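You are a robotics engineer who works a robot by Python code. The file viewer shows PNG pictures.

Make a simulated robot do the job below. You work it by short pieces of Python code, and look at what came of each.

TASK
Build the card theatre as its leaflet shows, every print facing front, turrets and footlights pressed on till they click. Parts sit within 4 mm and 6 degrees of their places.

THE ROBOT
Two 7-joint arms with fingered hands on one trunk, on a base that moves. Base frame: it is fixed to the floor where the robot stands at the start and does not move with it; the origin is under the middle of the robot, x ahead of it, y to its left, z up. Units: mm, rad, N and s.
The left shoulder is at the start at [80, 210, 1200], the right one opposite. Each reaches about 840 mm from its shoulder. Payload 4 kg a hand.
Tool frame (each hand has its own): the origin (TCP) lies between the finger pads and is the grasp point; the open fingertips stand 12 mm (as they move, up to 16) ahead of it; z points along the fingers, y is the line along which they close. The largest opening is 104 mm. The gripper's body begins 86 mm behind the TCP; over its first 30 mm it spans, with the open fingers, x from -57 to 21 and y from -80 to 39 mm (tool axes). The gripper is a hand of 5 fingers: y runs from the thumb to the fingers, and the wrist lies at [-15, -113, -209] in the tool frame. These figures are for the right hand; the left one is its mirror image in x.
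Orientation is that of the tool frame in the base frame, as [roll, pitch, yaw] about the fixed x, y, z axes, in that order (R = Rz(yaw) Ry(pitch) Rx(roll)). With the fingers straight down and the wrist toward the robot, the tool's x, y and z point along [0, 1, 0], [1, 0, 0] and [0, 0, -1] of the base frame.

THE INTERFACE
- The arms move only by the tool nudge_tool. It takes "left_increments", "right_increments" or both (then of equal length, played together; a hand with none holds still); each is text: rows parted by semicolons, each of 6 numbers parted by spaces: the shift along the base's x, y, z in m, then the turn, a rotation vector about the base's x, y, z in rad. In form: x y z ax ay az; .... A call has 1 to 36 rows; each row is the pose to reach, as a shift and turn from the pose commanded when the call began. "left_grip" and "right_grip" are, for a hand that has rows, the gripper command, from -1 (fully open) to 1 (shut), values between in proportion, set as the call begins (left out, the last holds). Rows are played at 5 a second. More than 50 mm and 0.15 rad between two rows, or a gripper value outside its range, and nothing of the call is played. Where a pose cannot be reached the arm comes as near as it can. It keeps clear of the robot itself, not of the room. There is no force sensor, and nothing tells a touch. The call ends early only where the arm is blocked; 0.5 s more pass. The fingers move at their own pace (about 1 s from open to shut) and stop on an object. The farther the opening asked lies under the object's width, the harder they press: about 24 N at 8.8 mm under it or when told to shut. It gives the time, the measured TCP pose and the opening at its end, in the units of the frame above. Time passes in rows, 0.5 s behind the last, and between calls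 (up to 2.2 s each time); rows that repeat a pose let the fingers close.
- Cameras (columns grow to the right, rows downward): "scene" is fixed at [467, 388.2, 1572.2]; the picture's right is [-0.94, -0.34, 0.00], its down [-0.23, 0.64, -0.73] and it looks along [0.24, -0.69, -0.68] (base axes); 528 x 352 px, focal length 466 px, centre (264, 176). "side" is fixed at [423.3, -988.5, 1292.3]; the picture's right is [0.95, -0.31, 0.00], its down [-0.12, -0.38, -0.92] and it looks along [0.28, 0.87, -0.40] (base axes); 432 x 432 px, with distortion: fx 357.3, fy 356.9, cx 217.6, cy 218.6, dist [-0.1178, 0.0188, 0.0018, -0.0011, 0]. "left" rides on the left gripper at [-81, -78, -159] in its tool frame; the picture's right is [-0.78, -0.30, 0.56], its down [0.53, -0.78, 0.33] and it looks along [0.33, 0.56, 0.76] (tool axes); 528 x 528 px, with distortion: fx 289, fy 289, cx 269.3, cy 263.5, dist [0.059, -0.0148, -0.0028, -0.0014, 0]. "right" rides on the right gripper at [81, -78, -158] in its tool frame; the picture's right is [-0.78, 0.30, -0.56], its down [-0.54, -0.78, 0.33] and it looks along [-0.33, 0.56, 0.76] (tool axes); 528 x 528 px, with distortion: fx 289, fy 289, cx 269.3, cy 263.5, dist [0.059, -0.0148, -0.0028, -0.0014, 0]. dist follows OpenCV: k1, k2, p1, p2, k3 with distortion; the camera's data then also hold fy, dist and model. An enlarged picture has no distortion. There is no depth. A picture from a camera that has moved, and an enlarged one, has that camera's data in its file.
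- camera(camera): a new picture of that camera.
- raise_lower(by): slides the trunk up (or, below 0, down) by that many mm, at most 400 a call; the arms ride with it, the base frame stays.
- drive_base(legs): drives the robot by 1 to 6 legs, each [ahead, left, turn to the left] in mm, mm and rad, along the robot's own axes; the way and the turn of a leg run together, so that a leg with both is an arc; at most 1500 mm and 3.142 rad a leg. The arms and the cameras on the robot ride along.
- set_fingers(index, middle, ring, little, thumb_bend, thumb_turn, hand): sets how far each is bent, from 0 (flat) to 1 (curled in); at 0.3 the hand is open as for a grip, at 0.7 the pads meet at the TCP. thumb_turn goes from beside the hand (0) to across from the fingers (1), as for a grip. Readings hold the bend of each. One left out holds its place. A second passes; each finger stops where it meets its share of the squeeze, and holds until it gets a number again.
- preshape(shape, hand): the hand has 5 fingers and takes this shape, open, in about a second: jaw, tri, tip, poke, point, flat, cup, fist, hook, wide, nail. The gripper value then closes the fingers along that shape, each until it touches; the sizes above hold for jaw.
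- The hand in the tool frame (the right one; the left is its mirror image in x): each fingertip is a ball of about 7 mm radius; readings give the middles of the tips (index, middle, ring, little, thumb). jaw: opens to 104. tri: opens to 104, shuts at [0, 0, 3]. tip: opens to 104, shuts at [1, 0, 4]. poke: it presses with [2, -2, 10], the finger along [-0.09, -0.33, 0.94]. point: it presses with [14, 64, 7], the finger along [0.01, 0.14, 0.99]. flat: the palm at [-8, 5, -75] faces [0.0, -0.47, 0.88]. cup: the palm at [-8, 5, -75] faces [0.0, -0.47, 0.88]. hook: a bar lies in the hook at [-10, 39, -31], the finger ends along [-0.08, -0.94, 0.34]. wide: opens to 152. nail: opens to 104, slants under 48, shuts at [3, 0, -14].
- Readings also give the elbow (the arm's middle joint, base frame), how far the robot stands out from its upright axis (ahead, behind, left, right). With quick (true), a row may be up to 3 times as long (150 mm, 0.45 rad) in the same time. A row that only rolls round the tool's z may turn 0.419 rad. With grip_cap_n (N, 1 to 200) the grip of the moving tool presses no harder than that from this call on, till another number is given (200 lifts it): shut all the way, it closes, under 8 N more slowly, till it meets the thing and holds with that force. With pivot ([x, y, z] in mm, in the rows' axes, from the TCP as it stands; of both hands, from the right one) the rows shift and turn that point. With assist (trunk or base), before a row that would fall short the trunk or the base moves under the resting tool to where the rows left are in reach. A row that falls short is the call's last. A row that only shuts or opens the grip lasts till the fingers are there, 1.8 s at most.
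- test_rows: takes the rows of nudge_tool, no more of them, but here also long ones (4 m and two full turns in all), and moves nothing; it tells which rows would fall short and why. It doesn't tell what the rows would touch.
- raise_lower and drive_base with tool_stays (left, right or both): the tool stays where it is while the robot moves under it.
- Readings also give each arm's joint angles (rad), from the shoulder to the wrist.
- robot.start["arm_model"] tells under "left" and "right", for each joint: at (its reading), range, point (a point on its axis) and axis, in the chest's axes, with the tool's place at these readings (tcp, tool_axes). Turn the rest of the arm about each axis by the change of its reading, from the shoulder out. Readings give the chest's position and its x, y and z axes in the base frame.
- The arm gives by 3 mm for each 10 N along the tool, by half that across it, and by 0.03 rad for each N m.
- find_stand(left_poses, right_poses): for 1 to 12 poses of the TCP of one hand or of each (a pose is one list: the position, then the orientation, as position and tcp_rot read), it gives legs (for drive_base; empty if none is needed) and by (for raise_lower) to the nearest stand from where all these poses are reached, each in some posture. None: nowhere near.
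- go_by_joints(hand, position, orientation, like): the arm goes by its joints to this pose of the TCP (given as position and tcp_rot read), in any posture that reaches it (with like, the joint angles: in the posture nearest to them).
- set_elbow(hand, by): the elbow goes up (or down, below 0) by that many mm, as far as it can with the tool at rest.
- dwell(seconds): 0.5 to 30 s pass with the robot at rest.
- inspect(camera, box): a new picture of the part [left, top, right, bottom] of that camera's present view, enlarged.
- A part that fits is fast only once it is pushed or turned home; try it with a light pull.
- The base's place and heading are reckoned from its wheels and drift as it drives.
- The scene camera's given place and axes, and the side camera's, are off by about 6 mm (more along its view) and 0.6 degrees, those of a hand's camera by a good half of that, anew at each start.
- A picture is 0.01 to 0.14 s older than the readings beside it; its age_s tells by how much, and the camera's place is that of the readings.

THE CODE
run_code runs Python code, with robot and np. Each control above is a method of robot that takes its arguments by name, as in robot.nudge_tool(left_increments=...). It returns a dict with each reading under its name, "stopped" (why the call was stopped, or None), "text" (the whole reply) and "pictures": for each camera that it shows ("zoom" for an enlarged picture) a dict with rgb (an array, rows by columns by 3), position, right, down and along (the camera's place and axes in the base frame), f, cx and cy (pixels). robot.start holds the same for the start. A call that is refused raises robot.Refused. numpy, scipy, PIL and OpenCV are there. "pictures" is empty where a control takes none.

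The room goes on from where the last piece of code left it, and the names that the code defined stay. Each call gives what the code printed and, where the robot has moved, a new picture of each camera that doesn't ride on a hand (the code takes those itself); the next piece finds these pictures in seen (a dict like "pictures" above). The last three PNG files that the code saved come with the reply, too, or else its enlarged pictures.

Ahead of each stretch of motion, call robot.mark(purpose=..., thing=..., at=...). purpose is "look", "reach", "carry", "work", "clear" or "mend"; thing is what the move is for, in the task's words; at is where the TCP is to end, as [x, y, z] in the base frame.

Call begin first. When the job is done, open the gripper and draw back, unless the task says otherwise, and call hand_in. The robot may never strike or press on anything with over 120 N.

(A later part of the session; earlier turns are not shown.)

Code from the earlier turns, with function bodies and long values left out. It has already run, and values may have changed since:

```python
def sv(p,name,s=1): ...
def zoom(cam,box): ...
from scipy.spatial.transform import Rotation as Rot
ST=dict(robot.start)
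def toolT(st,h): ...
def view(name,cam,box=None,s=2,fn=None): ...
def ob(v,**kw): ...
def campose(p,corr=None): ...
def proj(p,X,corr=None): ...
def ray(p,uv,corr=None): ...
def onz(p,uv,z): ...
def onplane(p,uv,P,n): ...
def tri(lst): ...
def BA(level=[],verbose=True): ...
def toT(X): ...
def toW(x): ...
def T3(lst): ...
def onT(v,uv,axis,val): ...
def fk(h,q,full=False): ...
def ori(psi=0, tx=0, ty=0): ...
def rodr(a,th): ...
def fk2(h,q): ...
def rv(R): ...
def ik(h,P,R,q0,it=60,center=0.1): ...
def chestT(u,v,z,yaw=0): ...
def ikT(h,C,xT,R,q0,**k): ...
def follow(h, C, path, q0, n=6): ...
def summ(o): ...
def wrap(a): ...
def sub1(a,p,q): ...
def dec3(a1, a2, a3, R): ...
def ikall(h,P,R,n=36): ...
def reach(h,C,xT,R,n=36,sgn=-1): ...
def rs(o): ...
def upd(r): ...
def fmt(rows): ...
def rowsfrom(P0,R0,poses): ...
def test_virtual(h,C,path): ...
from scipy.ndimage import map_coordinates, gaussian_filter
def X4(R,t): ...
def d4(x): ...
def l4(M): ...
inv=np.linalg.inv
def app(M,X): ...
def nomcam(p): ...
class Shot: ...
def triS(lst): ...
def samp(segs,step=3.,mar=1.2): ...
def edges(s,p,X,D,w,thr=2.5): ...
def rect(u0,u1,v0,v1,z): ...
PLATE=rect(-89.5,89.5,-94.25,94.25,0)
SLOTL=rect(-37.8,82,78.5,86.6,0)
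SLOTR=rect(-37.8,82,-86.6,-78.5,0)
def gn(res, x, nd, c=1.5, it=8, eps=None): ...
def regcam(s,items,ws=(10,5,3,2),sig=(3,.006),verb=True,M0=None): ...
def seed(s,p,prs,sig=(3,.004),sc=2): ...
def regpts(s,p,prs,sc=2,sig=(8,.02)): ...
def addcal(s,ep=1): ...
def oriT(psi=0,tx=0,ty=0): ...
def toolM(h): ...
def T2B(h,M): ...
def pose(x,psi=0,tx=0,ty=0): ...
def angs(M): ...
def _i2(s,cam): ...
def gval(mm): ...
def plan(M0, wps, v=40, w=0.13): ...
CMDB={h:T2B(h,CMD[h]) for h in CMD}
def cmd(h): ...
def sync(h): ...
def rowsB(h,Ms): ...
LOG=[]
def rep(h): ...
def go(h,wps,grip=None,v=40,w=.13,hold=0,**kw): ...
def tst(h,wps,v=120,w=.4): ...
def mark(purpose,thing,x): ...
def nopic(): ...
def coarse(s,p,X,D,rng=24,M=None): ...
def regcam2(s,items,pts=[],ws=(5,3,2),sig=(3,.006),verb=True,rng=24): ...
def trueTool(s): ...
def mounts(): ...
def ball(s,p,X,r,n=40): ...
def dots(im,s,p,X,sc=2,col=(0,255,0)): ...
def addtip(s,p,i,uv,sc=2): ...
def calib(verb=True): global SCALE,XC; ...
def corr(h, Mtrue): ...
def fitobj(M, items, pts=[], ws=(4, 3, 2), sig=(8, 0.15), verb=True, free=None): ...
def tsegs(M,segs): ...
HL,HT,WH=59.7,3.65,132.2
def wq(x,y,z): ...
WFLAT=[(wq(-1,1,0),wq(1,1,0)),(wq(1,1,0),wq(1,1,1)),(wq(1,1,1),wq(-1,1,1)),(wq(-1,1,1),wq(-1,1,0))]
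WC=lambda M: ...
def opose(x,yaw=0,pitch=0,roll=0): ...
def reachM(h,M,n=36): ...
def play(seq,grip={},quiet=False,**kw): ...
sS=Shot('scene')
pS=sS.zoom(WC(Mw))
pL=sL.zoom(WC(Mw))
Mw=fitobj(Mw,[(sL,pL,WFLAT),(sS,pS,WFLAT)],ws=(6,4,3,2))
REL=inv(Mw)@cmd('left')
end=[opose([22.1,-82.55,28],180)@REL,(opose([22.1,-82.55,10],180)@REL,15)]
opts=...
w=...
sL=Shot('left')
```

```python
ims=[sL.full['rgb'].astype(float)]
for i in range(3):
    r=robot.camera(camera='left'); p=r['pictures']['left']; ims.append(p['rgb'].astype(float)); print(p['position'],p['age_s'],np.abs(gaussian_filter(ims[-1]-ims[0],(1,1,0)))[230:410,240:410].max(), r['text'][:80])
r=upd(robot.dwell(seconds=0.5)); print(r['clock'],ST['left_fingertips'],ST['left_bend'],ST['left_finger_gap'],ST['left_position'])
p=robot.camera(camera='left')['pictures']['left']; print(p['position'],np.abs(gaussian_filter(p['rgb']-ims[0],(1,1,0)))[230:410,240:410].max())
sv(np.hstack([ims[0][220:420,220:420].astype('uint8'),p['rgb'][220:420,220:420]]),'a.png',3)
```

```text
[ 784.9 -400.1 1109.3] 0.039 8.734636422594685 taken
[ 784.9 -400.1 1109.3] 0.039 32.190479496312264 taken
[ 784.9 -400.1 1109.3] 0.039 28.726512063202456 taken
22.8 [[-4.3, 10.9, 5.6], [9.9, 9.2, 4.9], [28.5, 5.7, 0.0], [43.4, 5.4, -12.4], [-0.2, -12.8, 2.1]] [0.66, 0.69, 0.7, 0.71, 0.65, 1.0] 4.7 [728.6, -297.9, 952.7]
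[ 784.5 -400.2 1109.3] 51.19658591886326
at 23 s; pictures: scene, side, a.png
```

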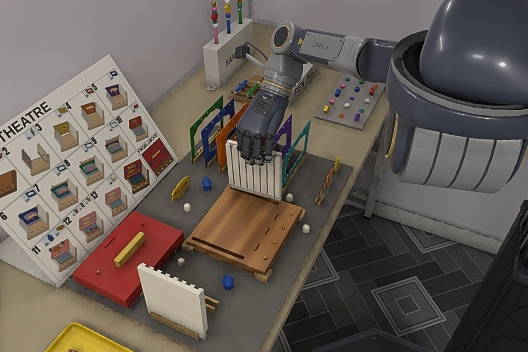

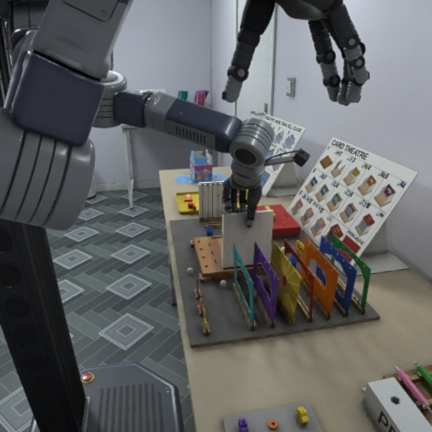

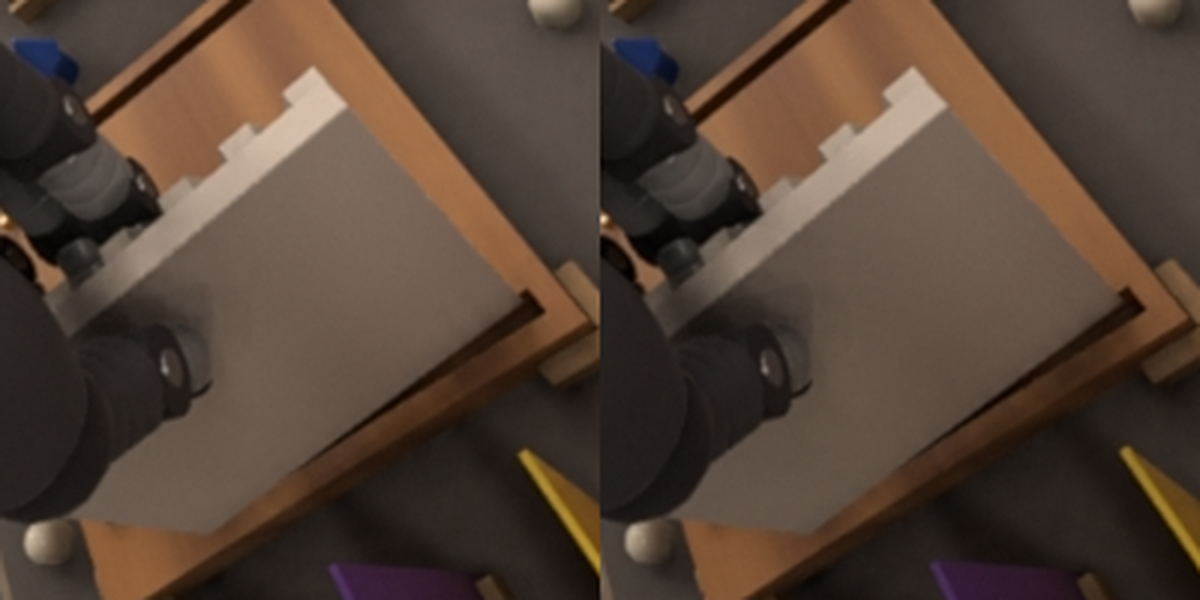

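```python
RY=-10.5; GP=15.73
WRIB=[((g*GP+e,RY,19),(g*GP+e,RY,118)) for g in range(-3,4) for e in (-1.25,1.25)]+[((x*HL,RY,17),(x*HL,RY,126)) for x in (-1,1)]+[((g*GP+2,RY,16),(g*GP+GP-2,RY,16)) for g in range(-3,3)]
WTOP=[(wq(1,1,1),wq(-1,1,1)),(wq(1,-1,1),wq(-1,-1,1))]
sL=Shot('left'); p=sL.zoom([(89.5,94,0),(89.5,-94,0),(-89.5,-94,0),(20,94,0)])
segs=[PLATE[0],PLATE[1],((89.5,94.25,0),(10,94.25,0)),((82,78.5,0),(10,78.5,0)),((82,86.6,0),(10,86.6,0)),SLOTL[1],((82,-86.6,0),(40,-86.6,0)),SLOTR[1],((-89.5,-94.25,0),(-89.5,-65,0))]
regcam2(sL,[(p,segs)],sig=(1.5,.003)); addcal(sL)
Mw=cmd('left')@inv(REL)
Mw=fitobj(Mw,[],pts=[(sL,sL.full,wq(-1,1,1),(672,510)),(sL,sL.full,wq(-1,1,0),(789,640)),(sL,sL.full,wq(1,1,0),(579,795))])
sS=Shot('scene'); sD=Shot('side'); pS=sS.zoom(WC(Mw)); pD=sD.zoom(WC(Mw))
Mw=fitobj(Mw,[(sL,p,WFLAT),(sD,pD,WFLAT)],ws=(6,4,3,2))
Mw=fitobj(Mw,[(sL,p,WFLAT),(sD,pD,WFLAT),(sS,pS,WRIB)],ws=(3,2))
sL.draw(p,tsegs(Mw,WFLAT)+segs,'a.png',2); sS.draw(pS,tsegs(Mw,WRIB),'b.png',2); sD.draw(pD,tsegs(Mw,WFLAT),'c.png',2)
```

```text
left reg n 222 inl 216 med 0.1 shift [-0.11  0.71 -0.63] [-0.  -0.  -0.1] []
fit [] [-0.   0.   0.1 -0.1 -0.1 -0. ] pos [ 18.97 -83.38   8.72] zyx [-176.39   -0.63    1.38]
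fit ['left 148/158', 'side 168/173'] [] pos [ 18.39 -83.82   8.73] zyx [-176.23   -0.86    1.57]
fit ['left 64/148', 'side 165/174', 'scene 456/633'] [] pos [ 18.25 -84.18   9.24] zyx [-175.85   -0.78    1.39]
at 23 s; pictures: a.png, b.png, c.png
```

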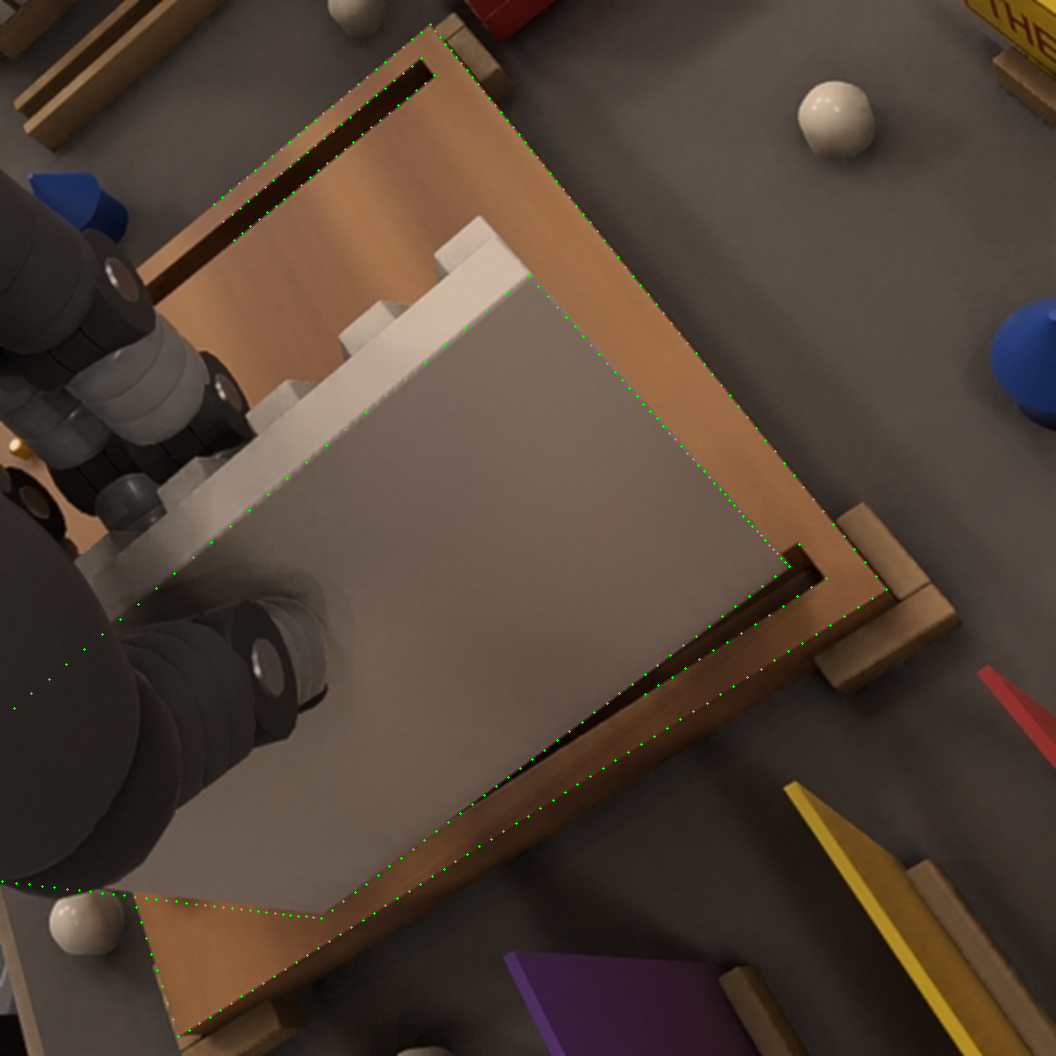

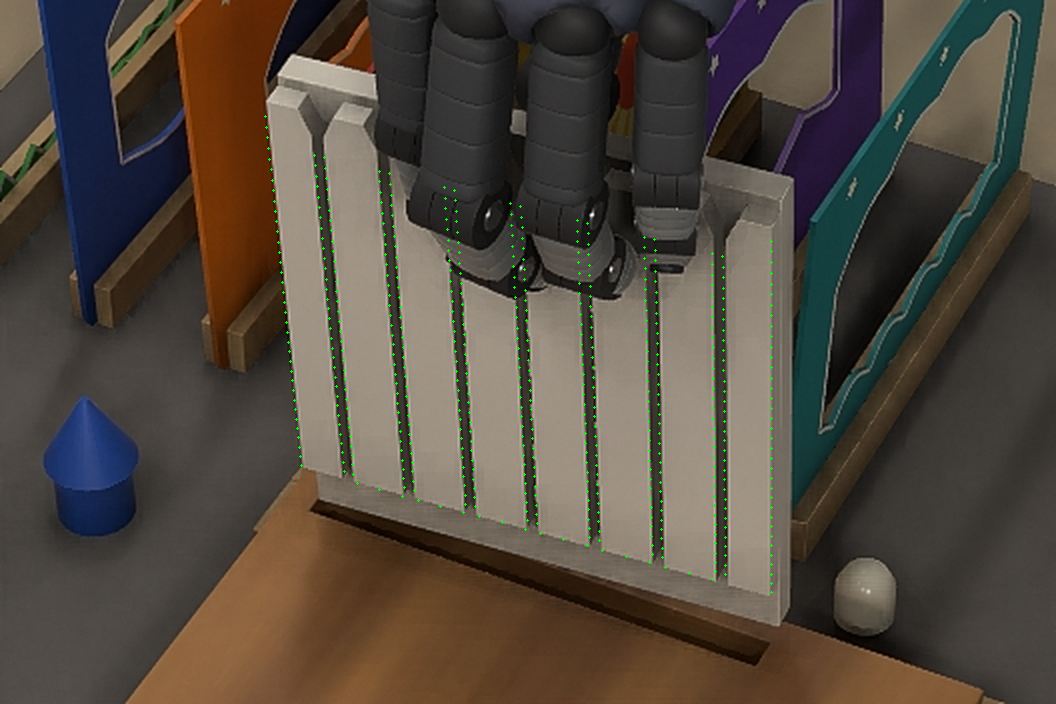

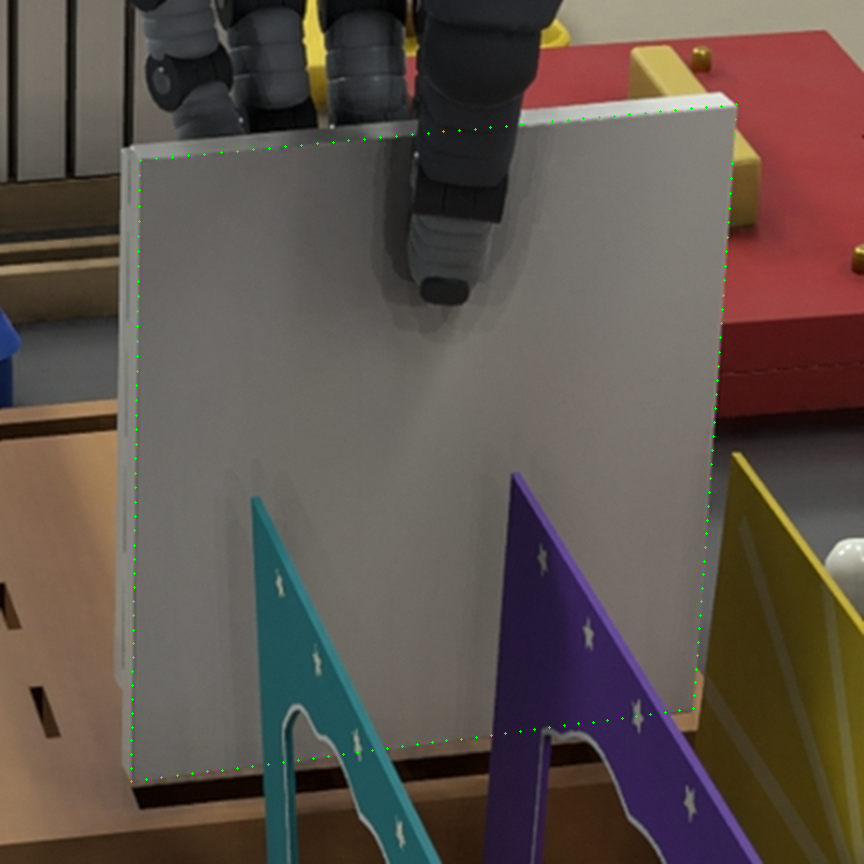

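```python
def fitshape(M,items,k0,ks,ws=(3,2,2),sig=(8,.15),verb=True):
    # items: (shot, picture, function(k)->segments)
    M0=M.copy(); k0=np.array(k0,float); y=np.zeros(6+len(k0))
    for w in ws:
        dat=[]
        for s,p,fn in items:
            sg=np.array(fn(k0+y[6:]),float); X,D,I=samp(sg,2.5); t=np.linalg.norm(X-sg[I,0],axis=1)/np.linalg.norm(sg[I,1]-sg[I,0],axis=1)
            ok,m,n=edges(s,p,app(M,X),D@M[:3,:3].T,w); dat.append((s,p,fn,I[ok],t[ok,None],m[ok],n[ok]))
        nd=sum(len(d[3]) for d in dat)
        def res(y):
            Mx=M0@d4(y[:6]); r=[]
            for s,p,fn,I,t,m,n in dat:
                sg=np.array(fn(k0+y[6:]),float); r.append(((s.pr(p,app(Mx,sg[I,0]*(1-t)+sg[I,1]*t))-m)*n).sum(1)/.7)
            return np.concatenate(r+[y[:3]/sig[0],y[3:6]/sig[1],y[6:]/ks])
        y,H=gn(res,y,nd,c=max(.7,w/2.5)); M=M0@d4(y[:6])
    e=np.abs(res(y)[:nd]*.7); k=0; t=[]
    for d in dat: n=len(d[3]); t.append(f'{d[0].cam} {int((e[k:k+n]<.8).sum())}/{n}'); k+=n
    if verb: print('fit',t,'pos',M[:3,3].round(2),'zyx',Rot.from_matrix(M[:3,:3]).as_euler('ZYX',degrees=True).round(2),'k',(k0+y[6:]).round(2))
    return M,k0+y[6:]
def wflat(k):
    hl,wh=k[:2]; P=[(-hl,HT,0),(hl,HT,0),(hl,HT,wh),(-hl,HT,wh)]; return [(P[i],P[(i+1)%4]) for i in range(4)]
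def wrib(k):
    hl,wh,ry,gp,gw,zb,ht=k
    return [((g*gp+e,ry,19),(g*gp+e,ry,95)) for g in range(-3,4) for e in (-gw,gw)]+[((x*hl,ry,17),(x*hl,ry,126)) for x in (-1,1)]+[((g*gp+2,ry,zb),(g*gp+gp-2,ry,zb)) for g in range(-3,3)]+[((-hl,ht,0),(hl,ht,0)),((-hl,HT,wh),(-hl+20,HT,wh)),((hl,HT,wh),(hl-15,HT,wh))]
KW=[59.6,132.2,-10.5,15.73,1.25,16,-3.65]
Mw,KW=fitshape(Mw,[(sL,p,wflat),(sD,pD,wflat),(sS,pS,wrib)],KW,np.array([1,1,1,.3,.3,1,.3]))
# the standing wall as a check
M2=opose([10.3,251.7,-20.7],0,0,2.4); pS2=sS.zoom(WC(M2)); pL2=sL.zoom(WC(M2))
M2,K2=fitshape(M2,[(sS,pS2,wflat),(sL,pL2,wrib)],KW,np.array([1,1,1,.3,.3,1,.3]),ws=(4,3,2))
nopic()
```

```text
fit ['left 143/157', 'side 166/176', 'scene 574/588'] pos [ 18.54 -83.72   8.64] zyx [-176.23   -0.72    1.4 ] k [ 59.7  132.49  -9.17  15.93   1.44  15.7   -3.82]
fit ['scene 199/200', 'left 536/555'] pos [ 10.11 250.81 -21.35] zyx [-0.   -0.03  2.24] k [ 59.62 132.54  -9.75  15.91   1.39  15.8   -4.03]
at 23 s; pictures: a.png
```

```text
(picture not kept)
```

```python
KW=np.array([59.65,132.5,-9.5,15.92,1.42,15.75,-3.9])
REL=inv(Mw)@cmd('left')
go('left',[opose([22.1,-82.5,3.2],180)@REL],v=4,w=.03,hold=2)
```

```text
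left t 24.5 at [ 25.4 -79.1 118.9] [79.4 -3.7 -1.5] read-cmd [0.7 0.1 0.3] [0.39 0.05 0.08] gap 4.7 q [-1.33  1.21  1.58  0.75 -1.99 -1.57  2.03]
at 24 s; pictures: scene, side
```

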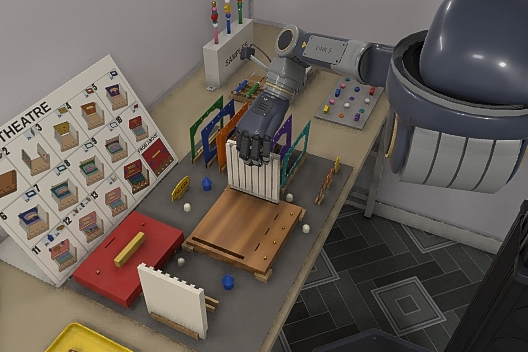

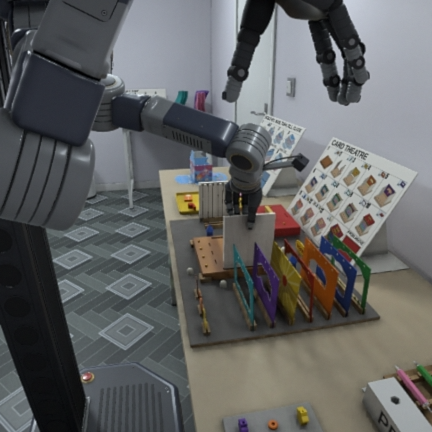

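```python
SEGR=[PLATE[0],PLATE[1],((89.5,94.25,0),(10,94.25,0)),((82,78.5,0),(10,78.5,0)),((82,86.6,0),(10,86.6,0)),SLOTL[1],((-89.5,-94.25,0),(-89.5,-65,0))]
def measR(Mw,draw=True):
    global sL,sS,sD
    sL=Shot('left'); p=sL.zoom([(89.5,94,0),(89.5,-94,0),(-89.5,-94,0),(20,94,0)])
    regcam2(sL,[(p,SEGR)],sig=(1.5,.003),rng=12)
    sS=Shot('scene'); sD=Shot('side'); pS=sS.zoom(WC(Mw)); pD=sD.zoom(WC(Mw))
    Mw=fitobj(Mw,[(sL,p,wflat(KW)[1:]),(sD,pD,wflat(KW)[1:]),(sS,pS,wrib(KW)[:-3])],ws=(5,3,2))
    if draw:
        pb=sL.zoom([(86,-86,0),(-42,-86,0)],m=2); sv(pb,'a.png',2)
        pb=sS.zoom([(86,-86,0),(-42,-86,0)],m=2); sv(pb,'b.png',2)
    return Mw
Mw=measR(cmd('left')@inv(REL))
```

```text
left reg n 200 inl 195 med 0.11 shift [-0.6  -1.28 -1.  ] [ 0.01  0.06 -0.06] []
fit ['left 91/112', 'side 118/125', 'scene 529/530'] [] pos [ 22.42 -83.28   3.45] zyx [179.77  -0.15   0.06]
at 24 s; pictures: a.png, b.png
```

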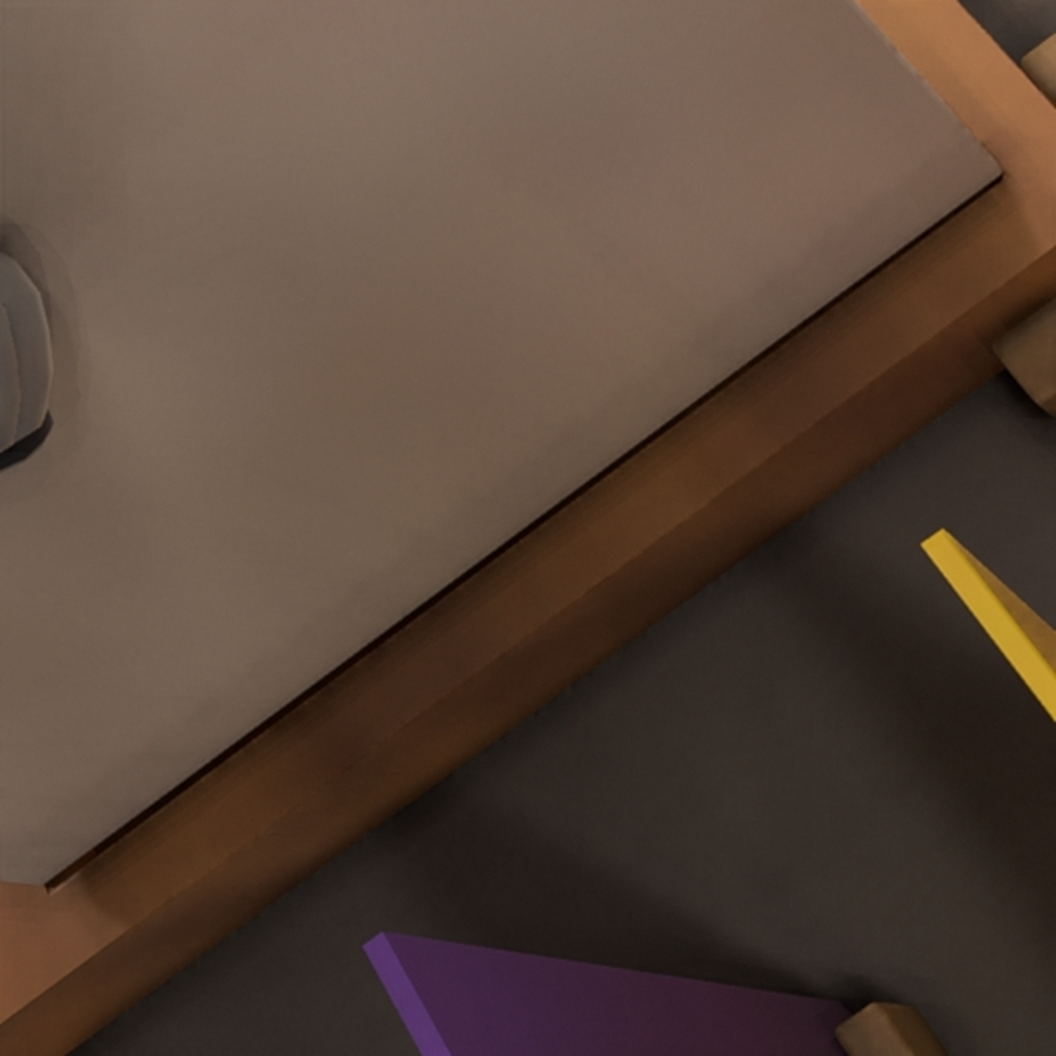

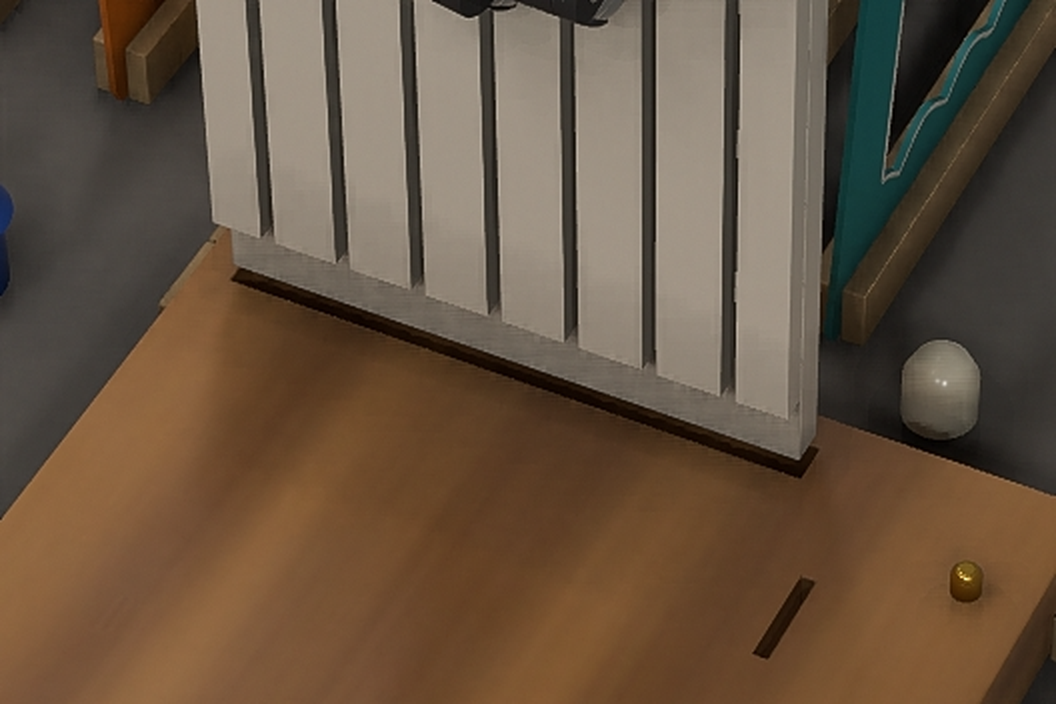

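```python
REL=inv(Mw)@cmd('left')
mark('work','side wall into the right slot',(opose([22.1,-82.67,-15.75],180)@REL)[:3,3])
go('left',[(opose([22.1,-82.67,2],180)@REL,1),(opose([22.1,-82.67,-3],180)@REL,1.5)],w=.03,hold=1)
Mw=measR(cmd('left')@inv(REL))
```

```text
left t 26.2 at [ 25.9 -77.2 113.8] [79.8 -3.5 -2.1] read-cmd [1.9 1.6 1.6] [-0.   -0.32  0.25] gap 4.8 q [-1.33  1.2   1.57  0.75 -1.98 -1.56  2.04]
left reg n 200 inl 194 med 0.14 shift [-0.97 -0.59 -1.16] [ 0.    0.02 -0.11] []
fit ['left 96/108', 'side 120/127', 'scene 526/530'] [] pos [ 23.46 -83.94   0.54] zyx [177.61   0.13   0.7 ]
at 26 s; pictures: scene, side, a.png, b.png
```

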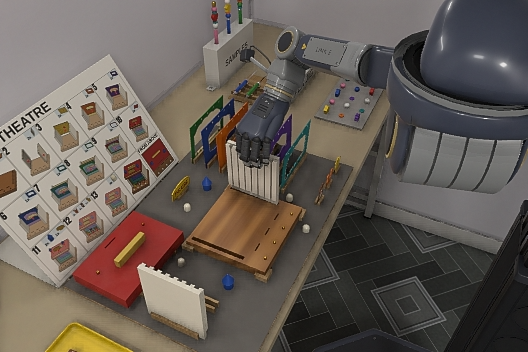

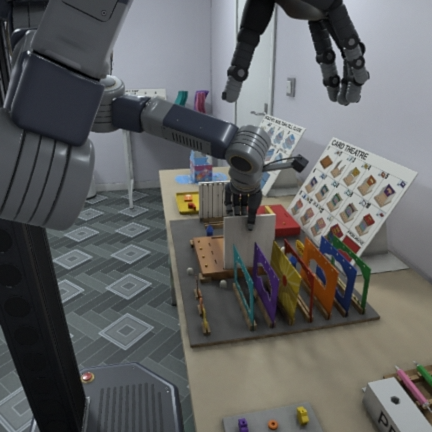

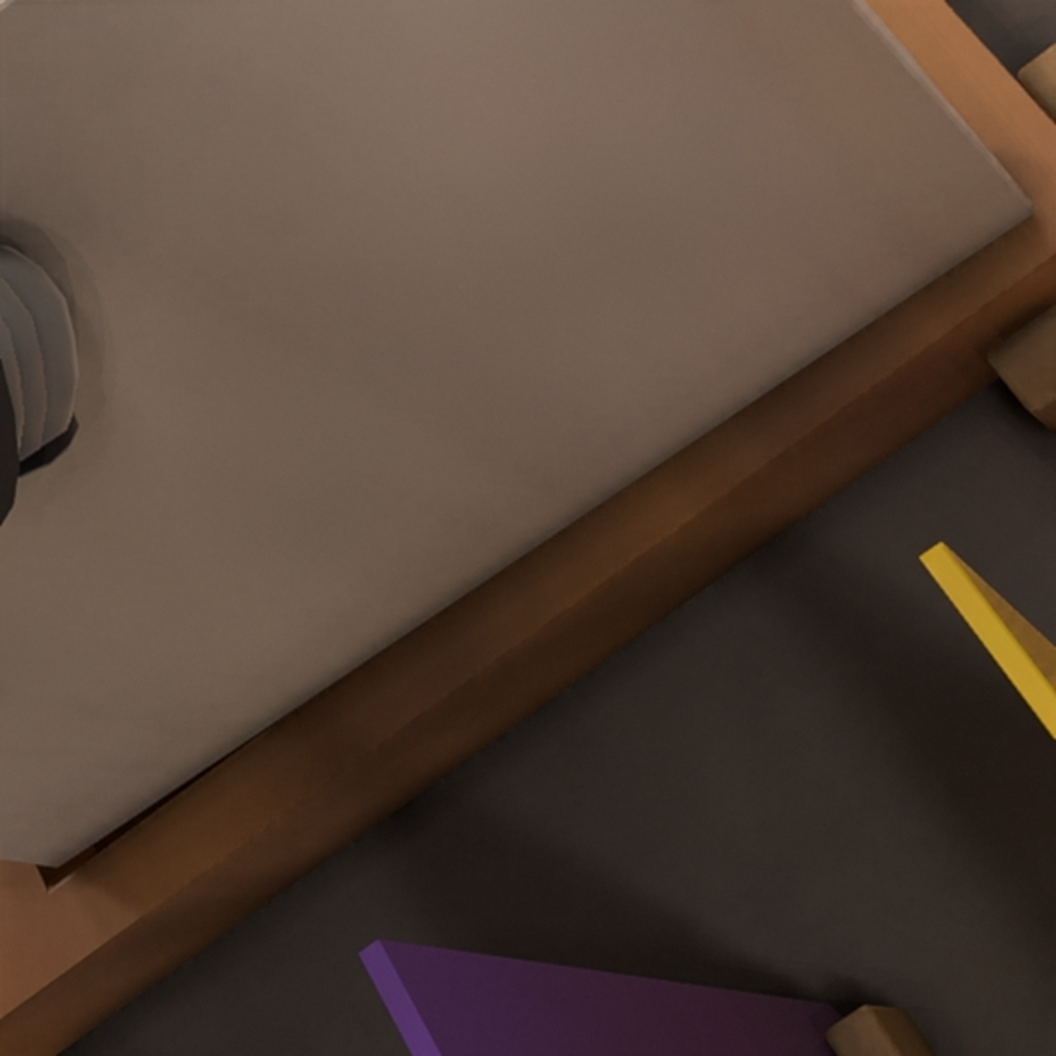

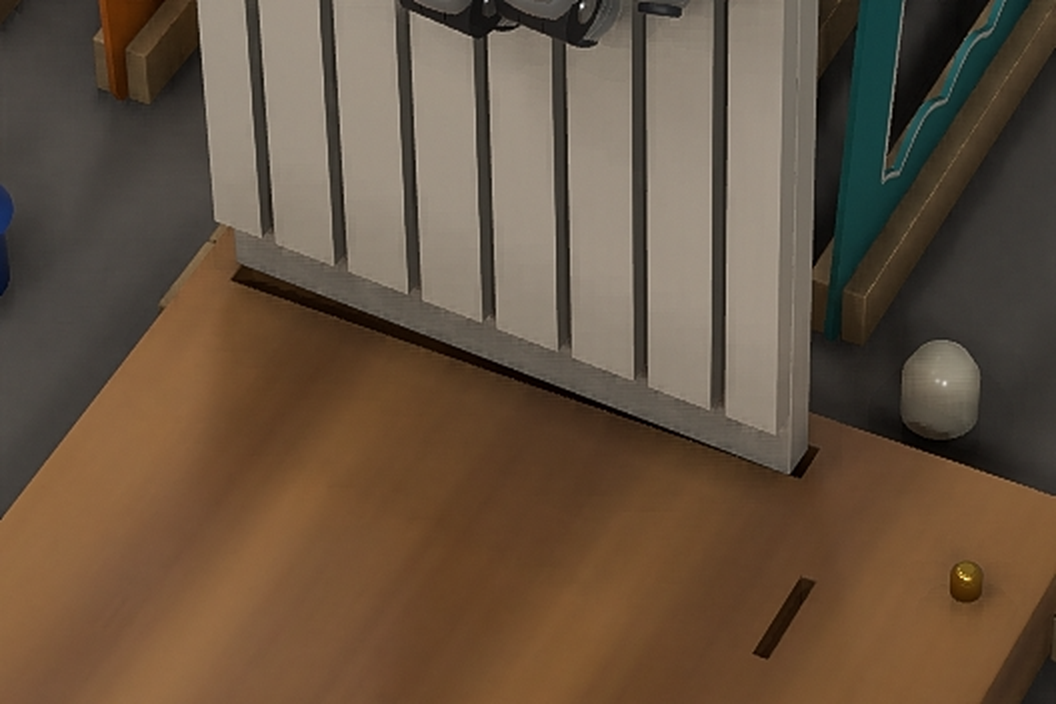

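```python
def wallpose(u,v,z,tilt,yaw,dyaw=0):
    # front bottom corner (mid thickness) at (u,v,z); the back end is higher by tilt degrees
    R=Rot.from_euler('z',dyaw,degrees=True).as_matrix()@Rot.from_euler('y',-tilt,degrees=True).as_matrix()@Rot.from_euler('z',yaw,degrees=True).as_matrix()
    c=np.array([KW[0]*(1 if yaw else -1),-.125,0]); return X4(R,np.array([u,v,z])-R@c)
def wrep(Mw):
    for x in (-1,1): print('  corner flat',app(Mw,(x*KW[0],HT,0)).round(2),'inner',app(Mw,(x*KW[0],KW[6],0)).round(2))
mark('mend','side wall: front corner into the right slot first',(wallpose(-36,-82.55,2,3,180)@REL)[:3,3])
c=cmd('left'); up=c.copy(); up[2,3]+=5
go('left',[(up,3),(wallpose(-36,-82.55,3,3,180)@REL,2)],w=.025,hold=2)
Mw=measR(cmd('left')@inv(REL)); wrep(Mw)
```

```text
left t 27.9 at [ 20.1 -77.6 119.5] [80.  -4.1 -4.8] read-cmd [ 0.6  1.2 -1.8] [ 0.17 -0.15  0.23] gap 4.8 q [-1.39  1.21  1.6   0.83 -2.01 -1.53  2.05]
left reg n 205 inl 205 med 0.1 shift [-0.38  0.74 -1.18] [-0.14  0.02 -0.12] []
fit ['left 75/83', 'side 123/129', 'scene 449/502'] [] pos [ 25.42 -81.9    6.87] zyx [177.57   3.55  -0.35]
  corner flat [ 84.75 -88.07  10.54] inner [ 85.07 -80.53  10.59]
  corner flat [-34.21 -83.03   3.15] inner [-33.9  -75.49   3.2 ]
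at 28 s; pictures: scene, side, a.png, b.png
```

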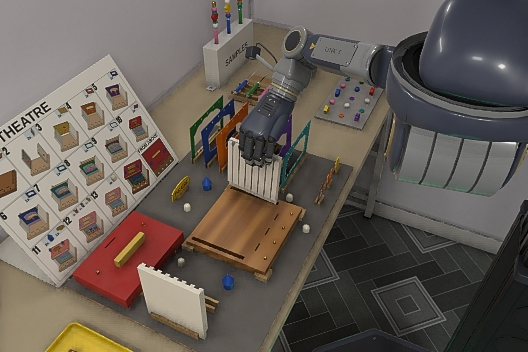

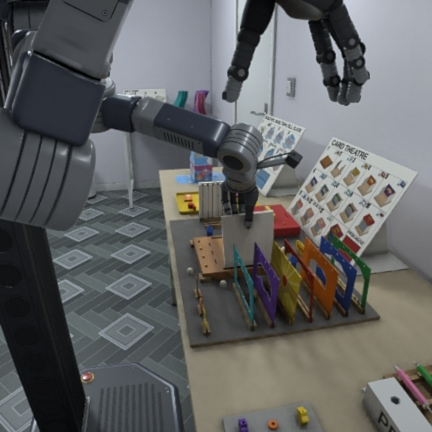

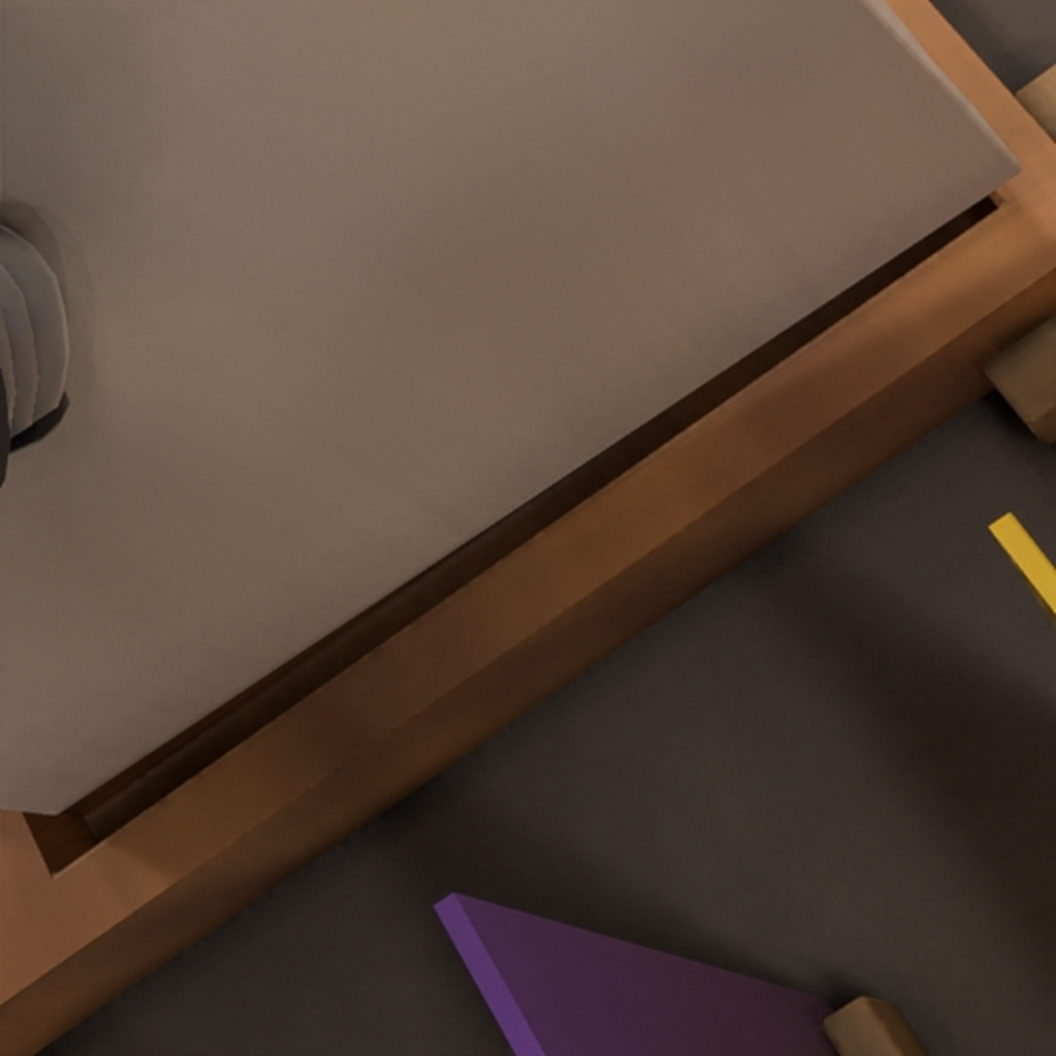

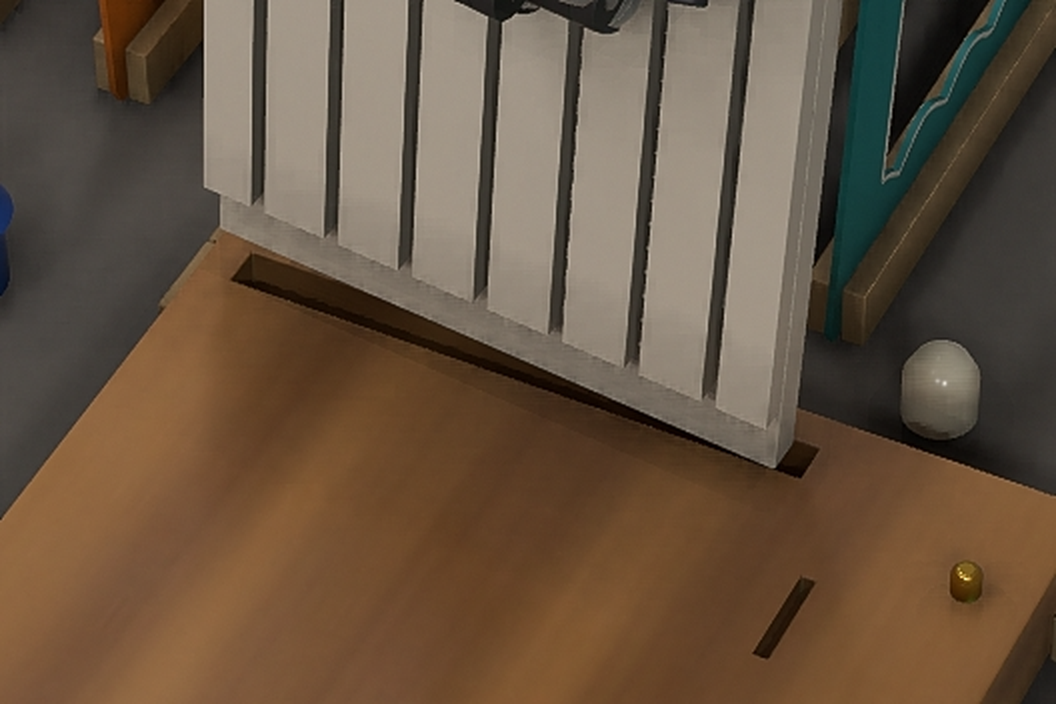

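```python
REL=inv(Mw)@cmd('left')
go('left',[wallpose(-36.3,-82.55,1.5,3,180)@REL],v=2,w=.02,hold=3)
Mw=measR(cmd('left')@inv(REL),False); wrep(Mw)
pb=sL.zoom([(-38,-86,0)]); sv(pb,'a.png',2); pbL=pb
pb=sS.zoom([(-38,-82,0)]); sv(pb['rgb'][100:250,150:380],'b.png',4)
```

```text
left t 29.4 at [ 18.9 -77.4 118.6] [82.4 -3.9 -4.4] read-cmd [ 0.6  1.7 -0.5] [ 0.3  -0.2   0.27] gap 4.6 q [-1.36  1.21  1.6   0.79 -2.   -1.56  2.09]
left reg n 204 inl 203 med 0.1 shift [-0.18  0.12 -0.55] [ 0.06  0.04 -0.04] []
fit ['left 49/58', 'side 46/86', 'scene 198/384'] [] pos [ 25.46 -79.84   5.93] zyx [179.56   4.29  -1.94]
  corner flat [ 84.93 -83.95  10.27] inner [ 84.96 -76.4   10.53]
  corner flat [-34.04 -83.04   1.34] inner [-34.   -75.49   1.59]
at 29 s; pictures: scene, side, a.png, b.png
```

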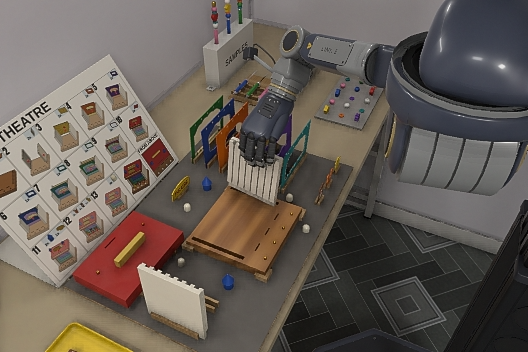

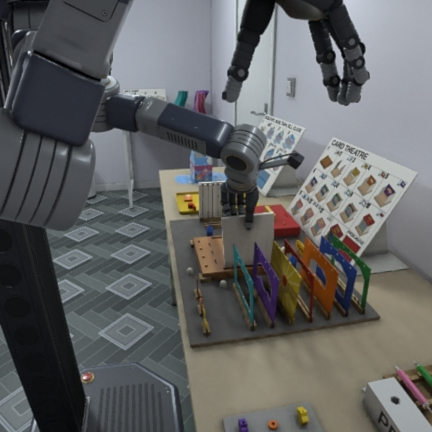

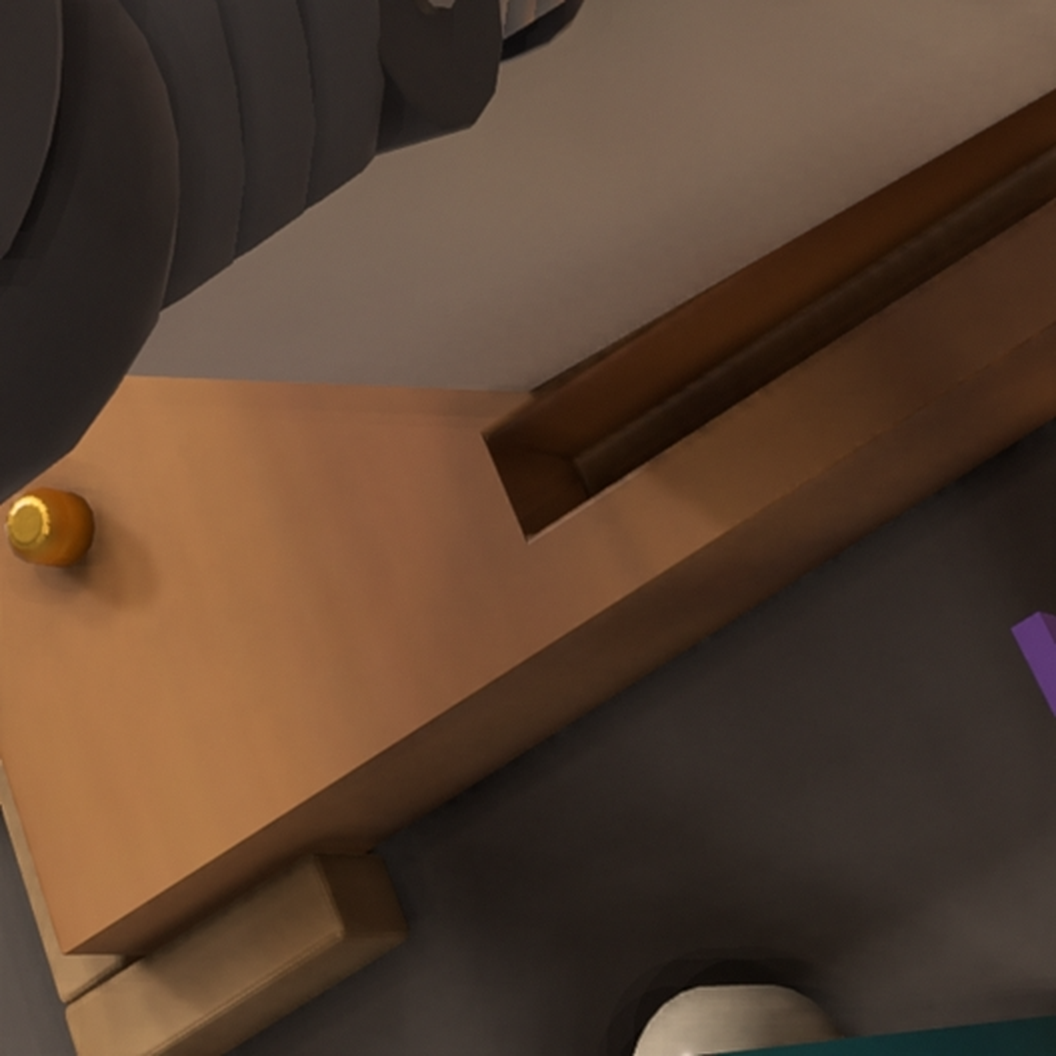

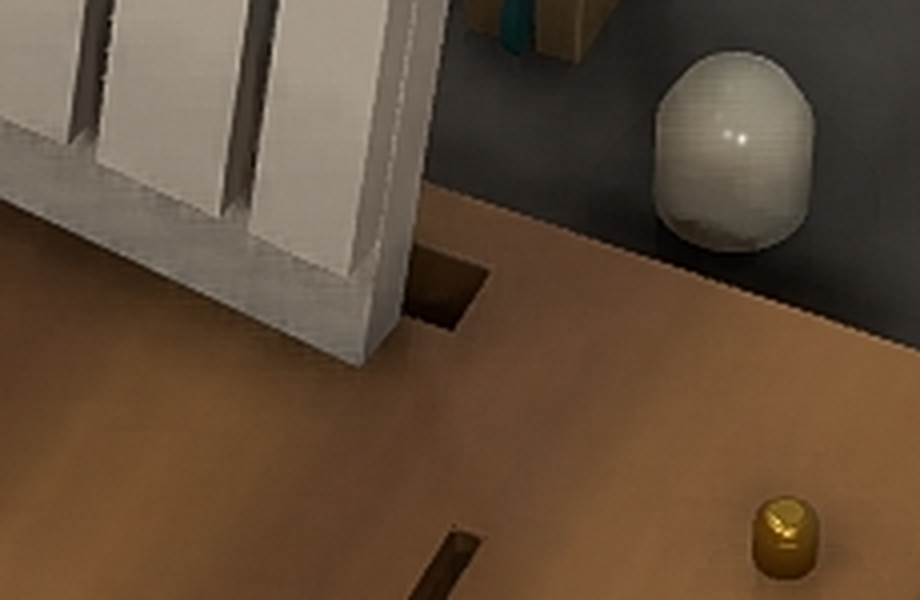

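```python
print(triS([(sL,pbL,(527,390)),(sS,pb,((404/4+150)*2,(314/4+100)*2))]))
def coarseobj(M,s,p,segs,rng=20):
    X,D,I=samp(segs); d,uv=coarse(s,p,app(M,X),D@M[:3,:3].T,rng); return [(s,p,x,(u+d)*2) for x,u in zip(X[::12],uv[::12])]
Mw=Mw@inv(opose([0,0,110]))  if False else Mw
Mi=cmd('left')@inv(REL)@opose([0,0,110])@opose([0,0,0],0,0,-4.2)@opose([0,0,-110]); wrep(Mi)
Mw=measR(Mi,False); wrep(Mw); Mw=measR(Mw,False); wrep(Mw)
for h,st,c in LOG[-7:]: print(st['clock'],st['left_fingertips'],st['left_bend'])
print(app(inv(Mw)@trueTool(sL),ST['left_fingertips']).round(1))
pS=sS.zoom(WC(Mw)); sS.draw(pS,tsegs(Mw,wrib(KW)),'b.png',2)
pL=sL.zoom(WC(Mw)); sL.draw(pL,tsegs(Mw,wflat(KW)),'a.png',2)
```

```text
(array([-33.24, -77.26,   0.77]), [0.42, 0.42])
  corner flat [ 82.84 -78.26   7.77] inner [ 82.81 -70.73   8.32]
  corner flat [-36.3  -78.26   1.53] inner [-36.33 -70.73   2.08]
left reg n 204 inl 203 med 0.1 shift [-0.18  0.12 -0.55] [ 0.06  0.04 -0.04] []
fit ['left 59/67', 'side 67/88', 'scene 213/429'] [] pos [ 25.6  -77.6    5.52] zyx [178.03   3.96  -4.07]
  corner flat [ 84.97 -83.28   9.38] inner [ 85.19 -75.75   9.91]
  corner flat [-33.98 -79.19   1.14] inner [-33.75 -71.66   1.68]
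left reg n 204 inl 203 med 0.1 shift [-0.17  0.11 -0.55] [ 0.06  0.04 -0.04] []
fit ['left 95/103', 'side 123/127', 'scene 527/527'] [] pos [ 26.33 -78.07   4.57] zyx [175.59   3.92  -3.65]
  corner flat [ 85.4  -86.28   8.41] inner [ 85.95 -78.76   8.89]
  corner flat [-33.27 -77.12   0.26] inner [-32.72 -69.61   0.74]
13.6 [[-3.0, 10.1, 5.4], [11.0, 7.2, 3.8], [26.9, 4.7, 0.2], [42.3, 4.2, -13.7], [-1.2, -13.8, 3.4]] [0.66, 0.7, 0.71, 0.72, 0.65, 1.0]
17.5 [[-7.5, 8.4, 3.2], [11.8, 8.0, 4.3], [28.7, 7.5, 0.2], [42.9, 4.5, -12.7], [0.6, -13.9, 2.5]] [0.68, 0.69, 0.7, 0.71, 0.65, 1.0]
22.3 [[-4.3, 10.9, 5.6], [9.9, 9.2, 4.9], [28.5, 5.7, 0.0], [43.4, 5.4, -12.4], [-0.2, -12.8, 2.1]] [0.66, 0.69, 0.7, 0.71, 0.65, 1.0]
24.5 [[-4.3, 10.9, 5.6], [9.9, 9.2, 4.9], [28.5, 5.7, 0.0], [43.4, 5.4, -12.4], [-0.2, -12.8, 2.1]] [0.66, 0.69, 0.7, 0.71, 0.65, 1.0]
26.2 [[-5.6, 10.0, 5.3], [11.1, 9.6, 4.5], [27.5, 8.1, 1.5], [43.4, 5.4, -12.4], [-0.2, -12.8, 2.1]] [0.67, 0.68, 0.7, 0.71, 0.65, 1.0]
27.9 [[-6.7, 9.7, 5.2], [11.1, 9.6, 4.5], [27.5, 8.1, 1.5], [43.4, 5.4, -12.4], [-0.2, -12.8, 2.1]] [0.67, 0.68, 0.7, 0.71, 0.65, 1.0]
29.4 [[-8.9, 8.3, 4.0], [11.1, 9.6, 4.5], [28.2, 7.8, 0.7], [42.1, 8.0, -12.8], [-1.1, -14.7, 2.4]] [0.68, 0.69, 0.7, 0.71, 0.64, 1.0]
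[[-10.2 -13.4 108.5]
 [  9.7 -15.9 107.7]
 [ 26.9 -15.1 111.3]
 [ 41.  -16.2 124.7]
 [ -1.    9.1 110. ]]
at 29 s; pictures: b.png, a.png
```

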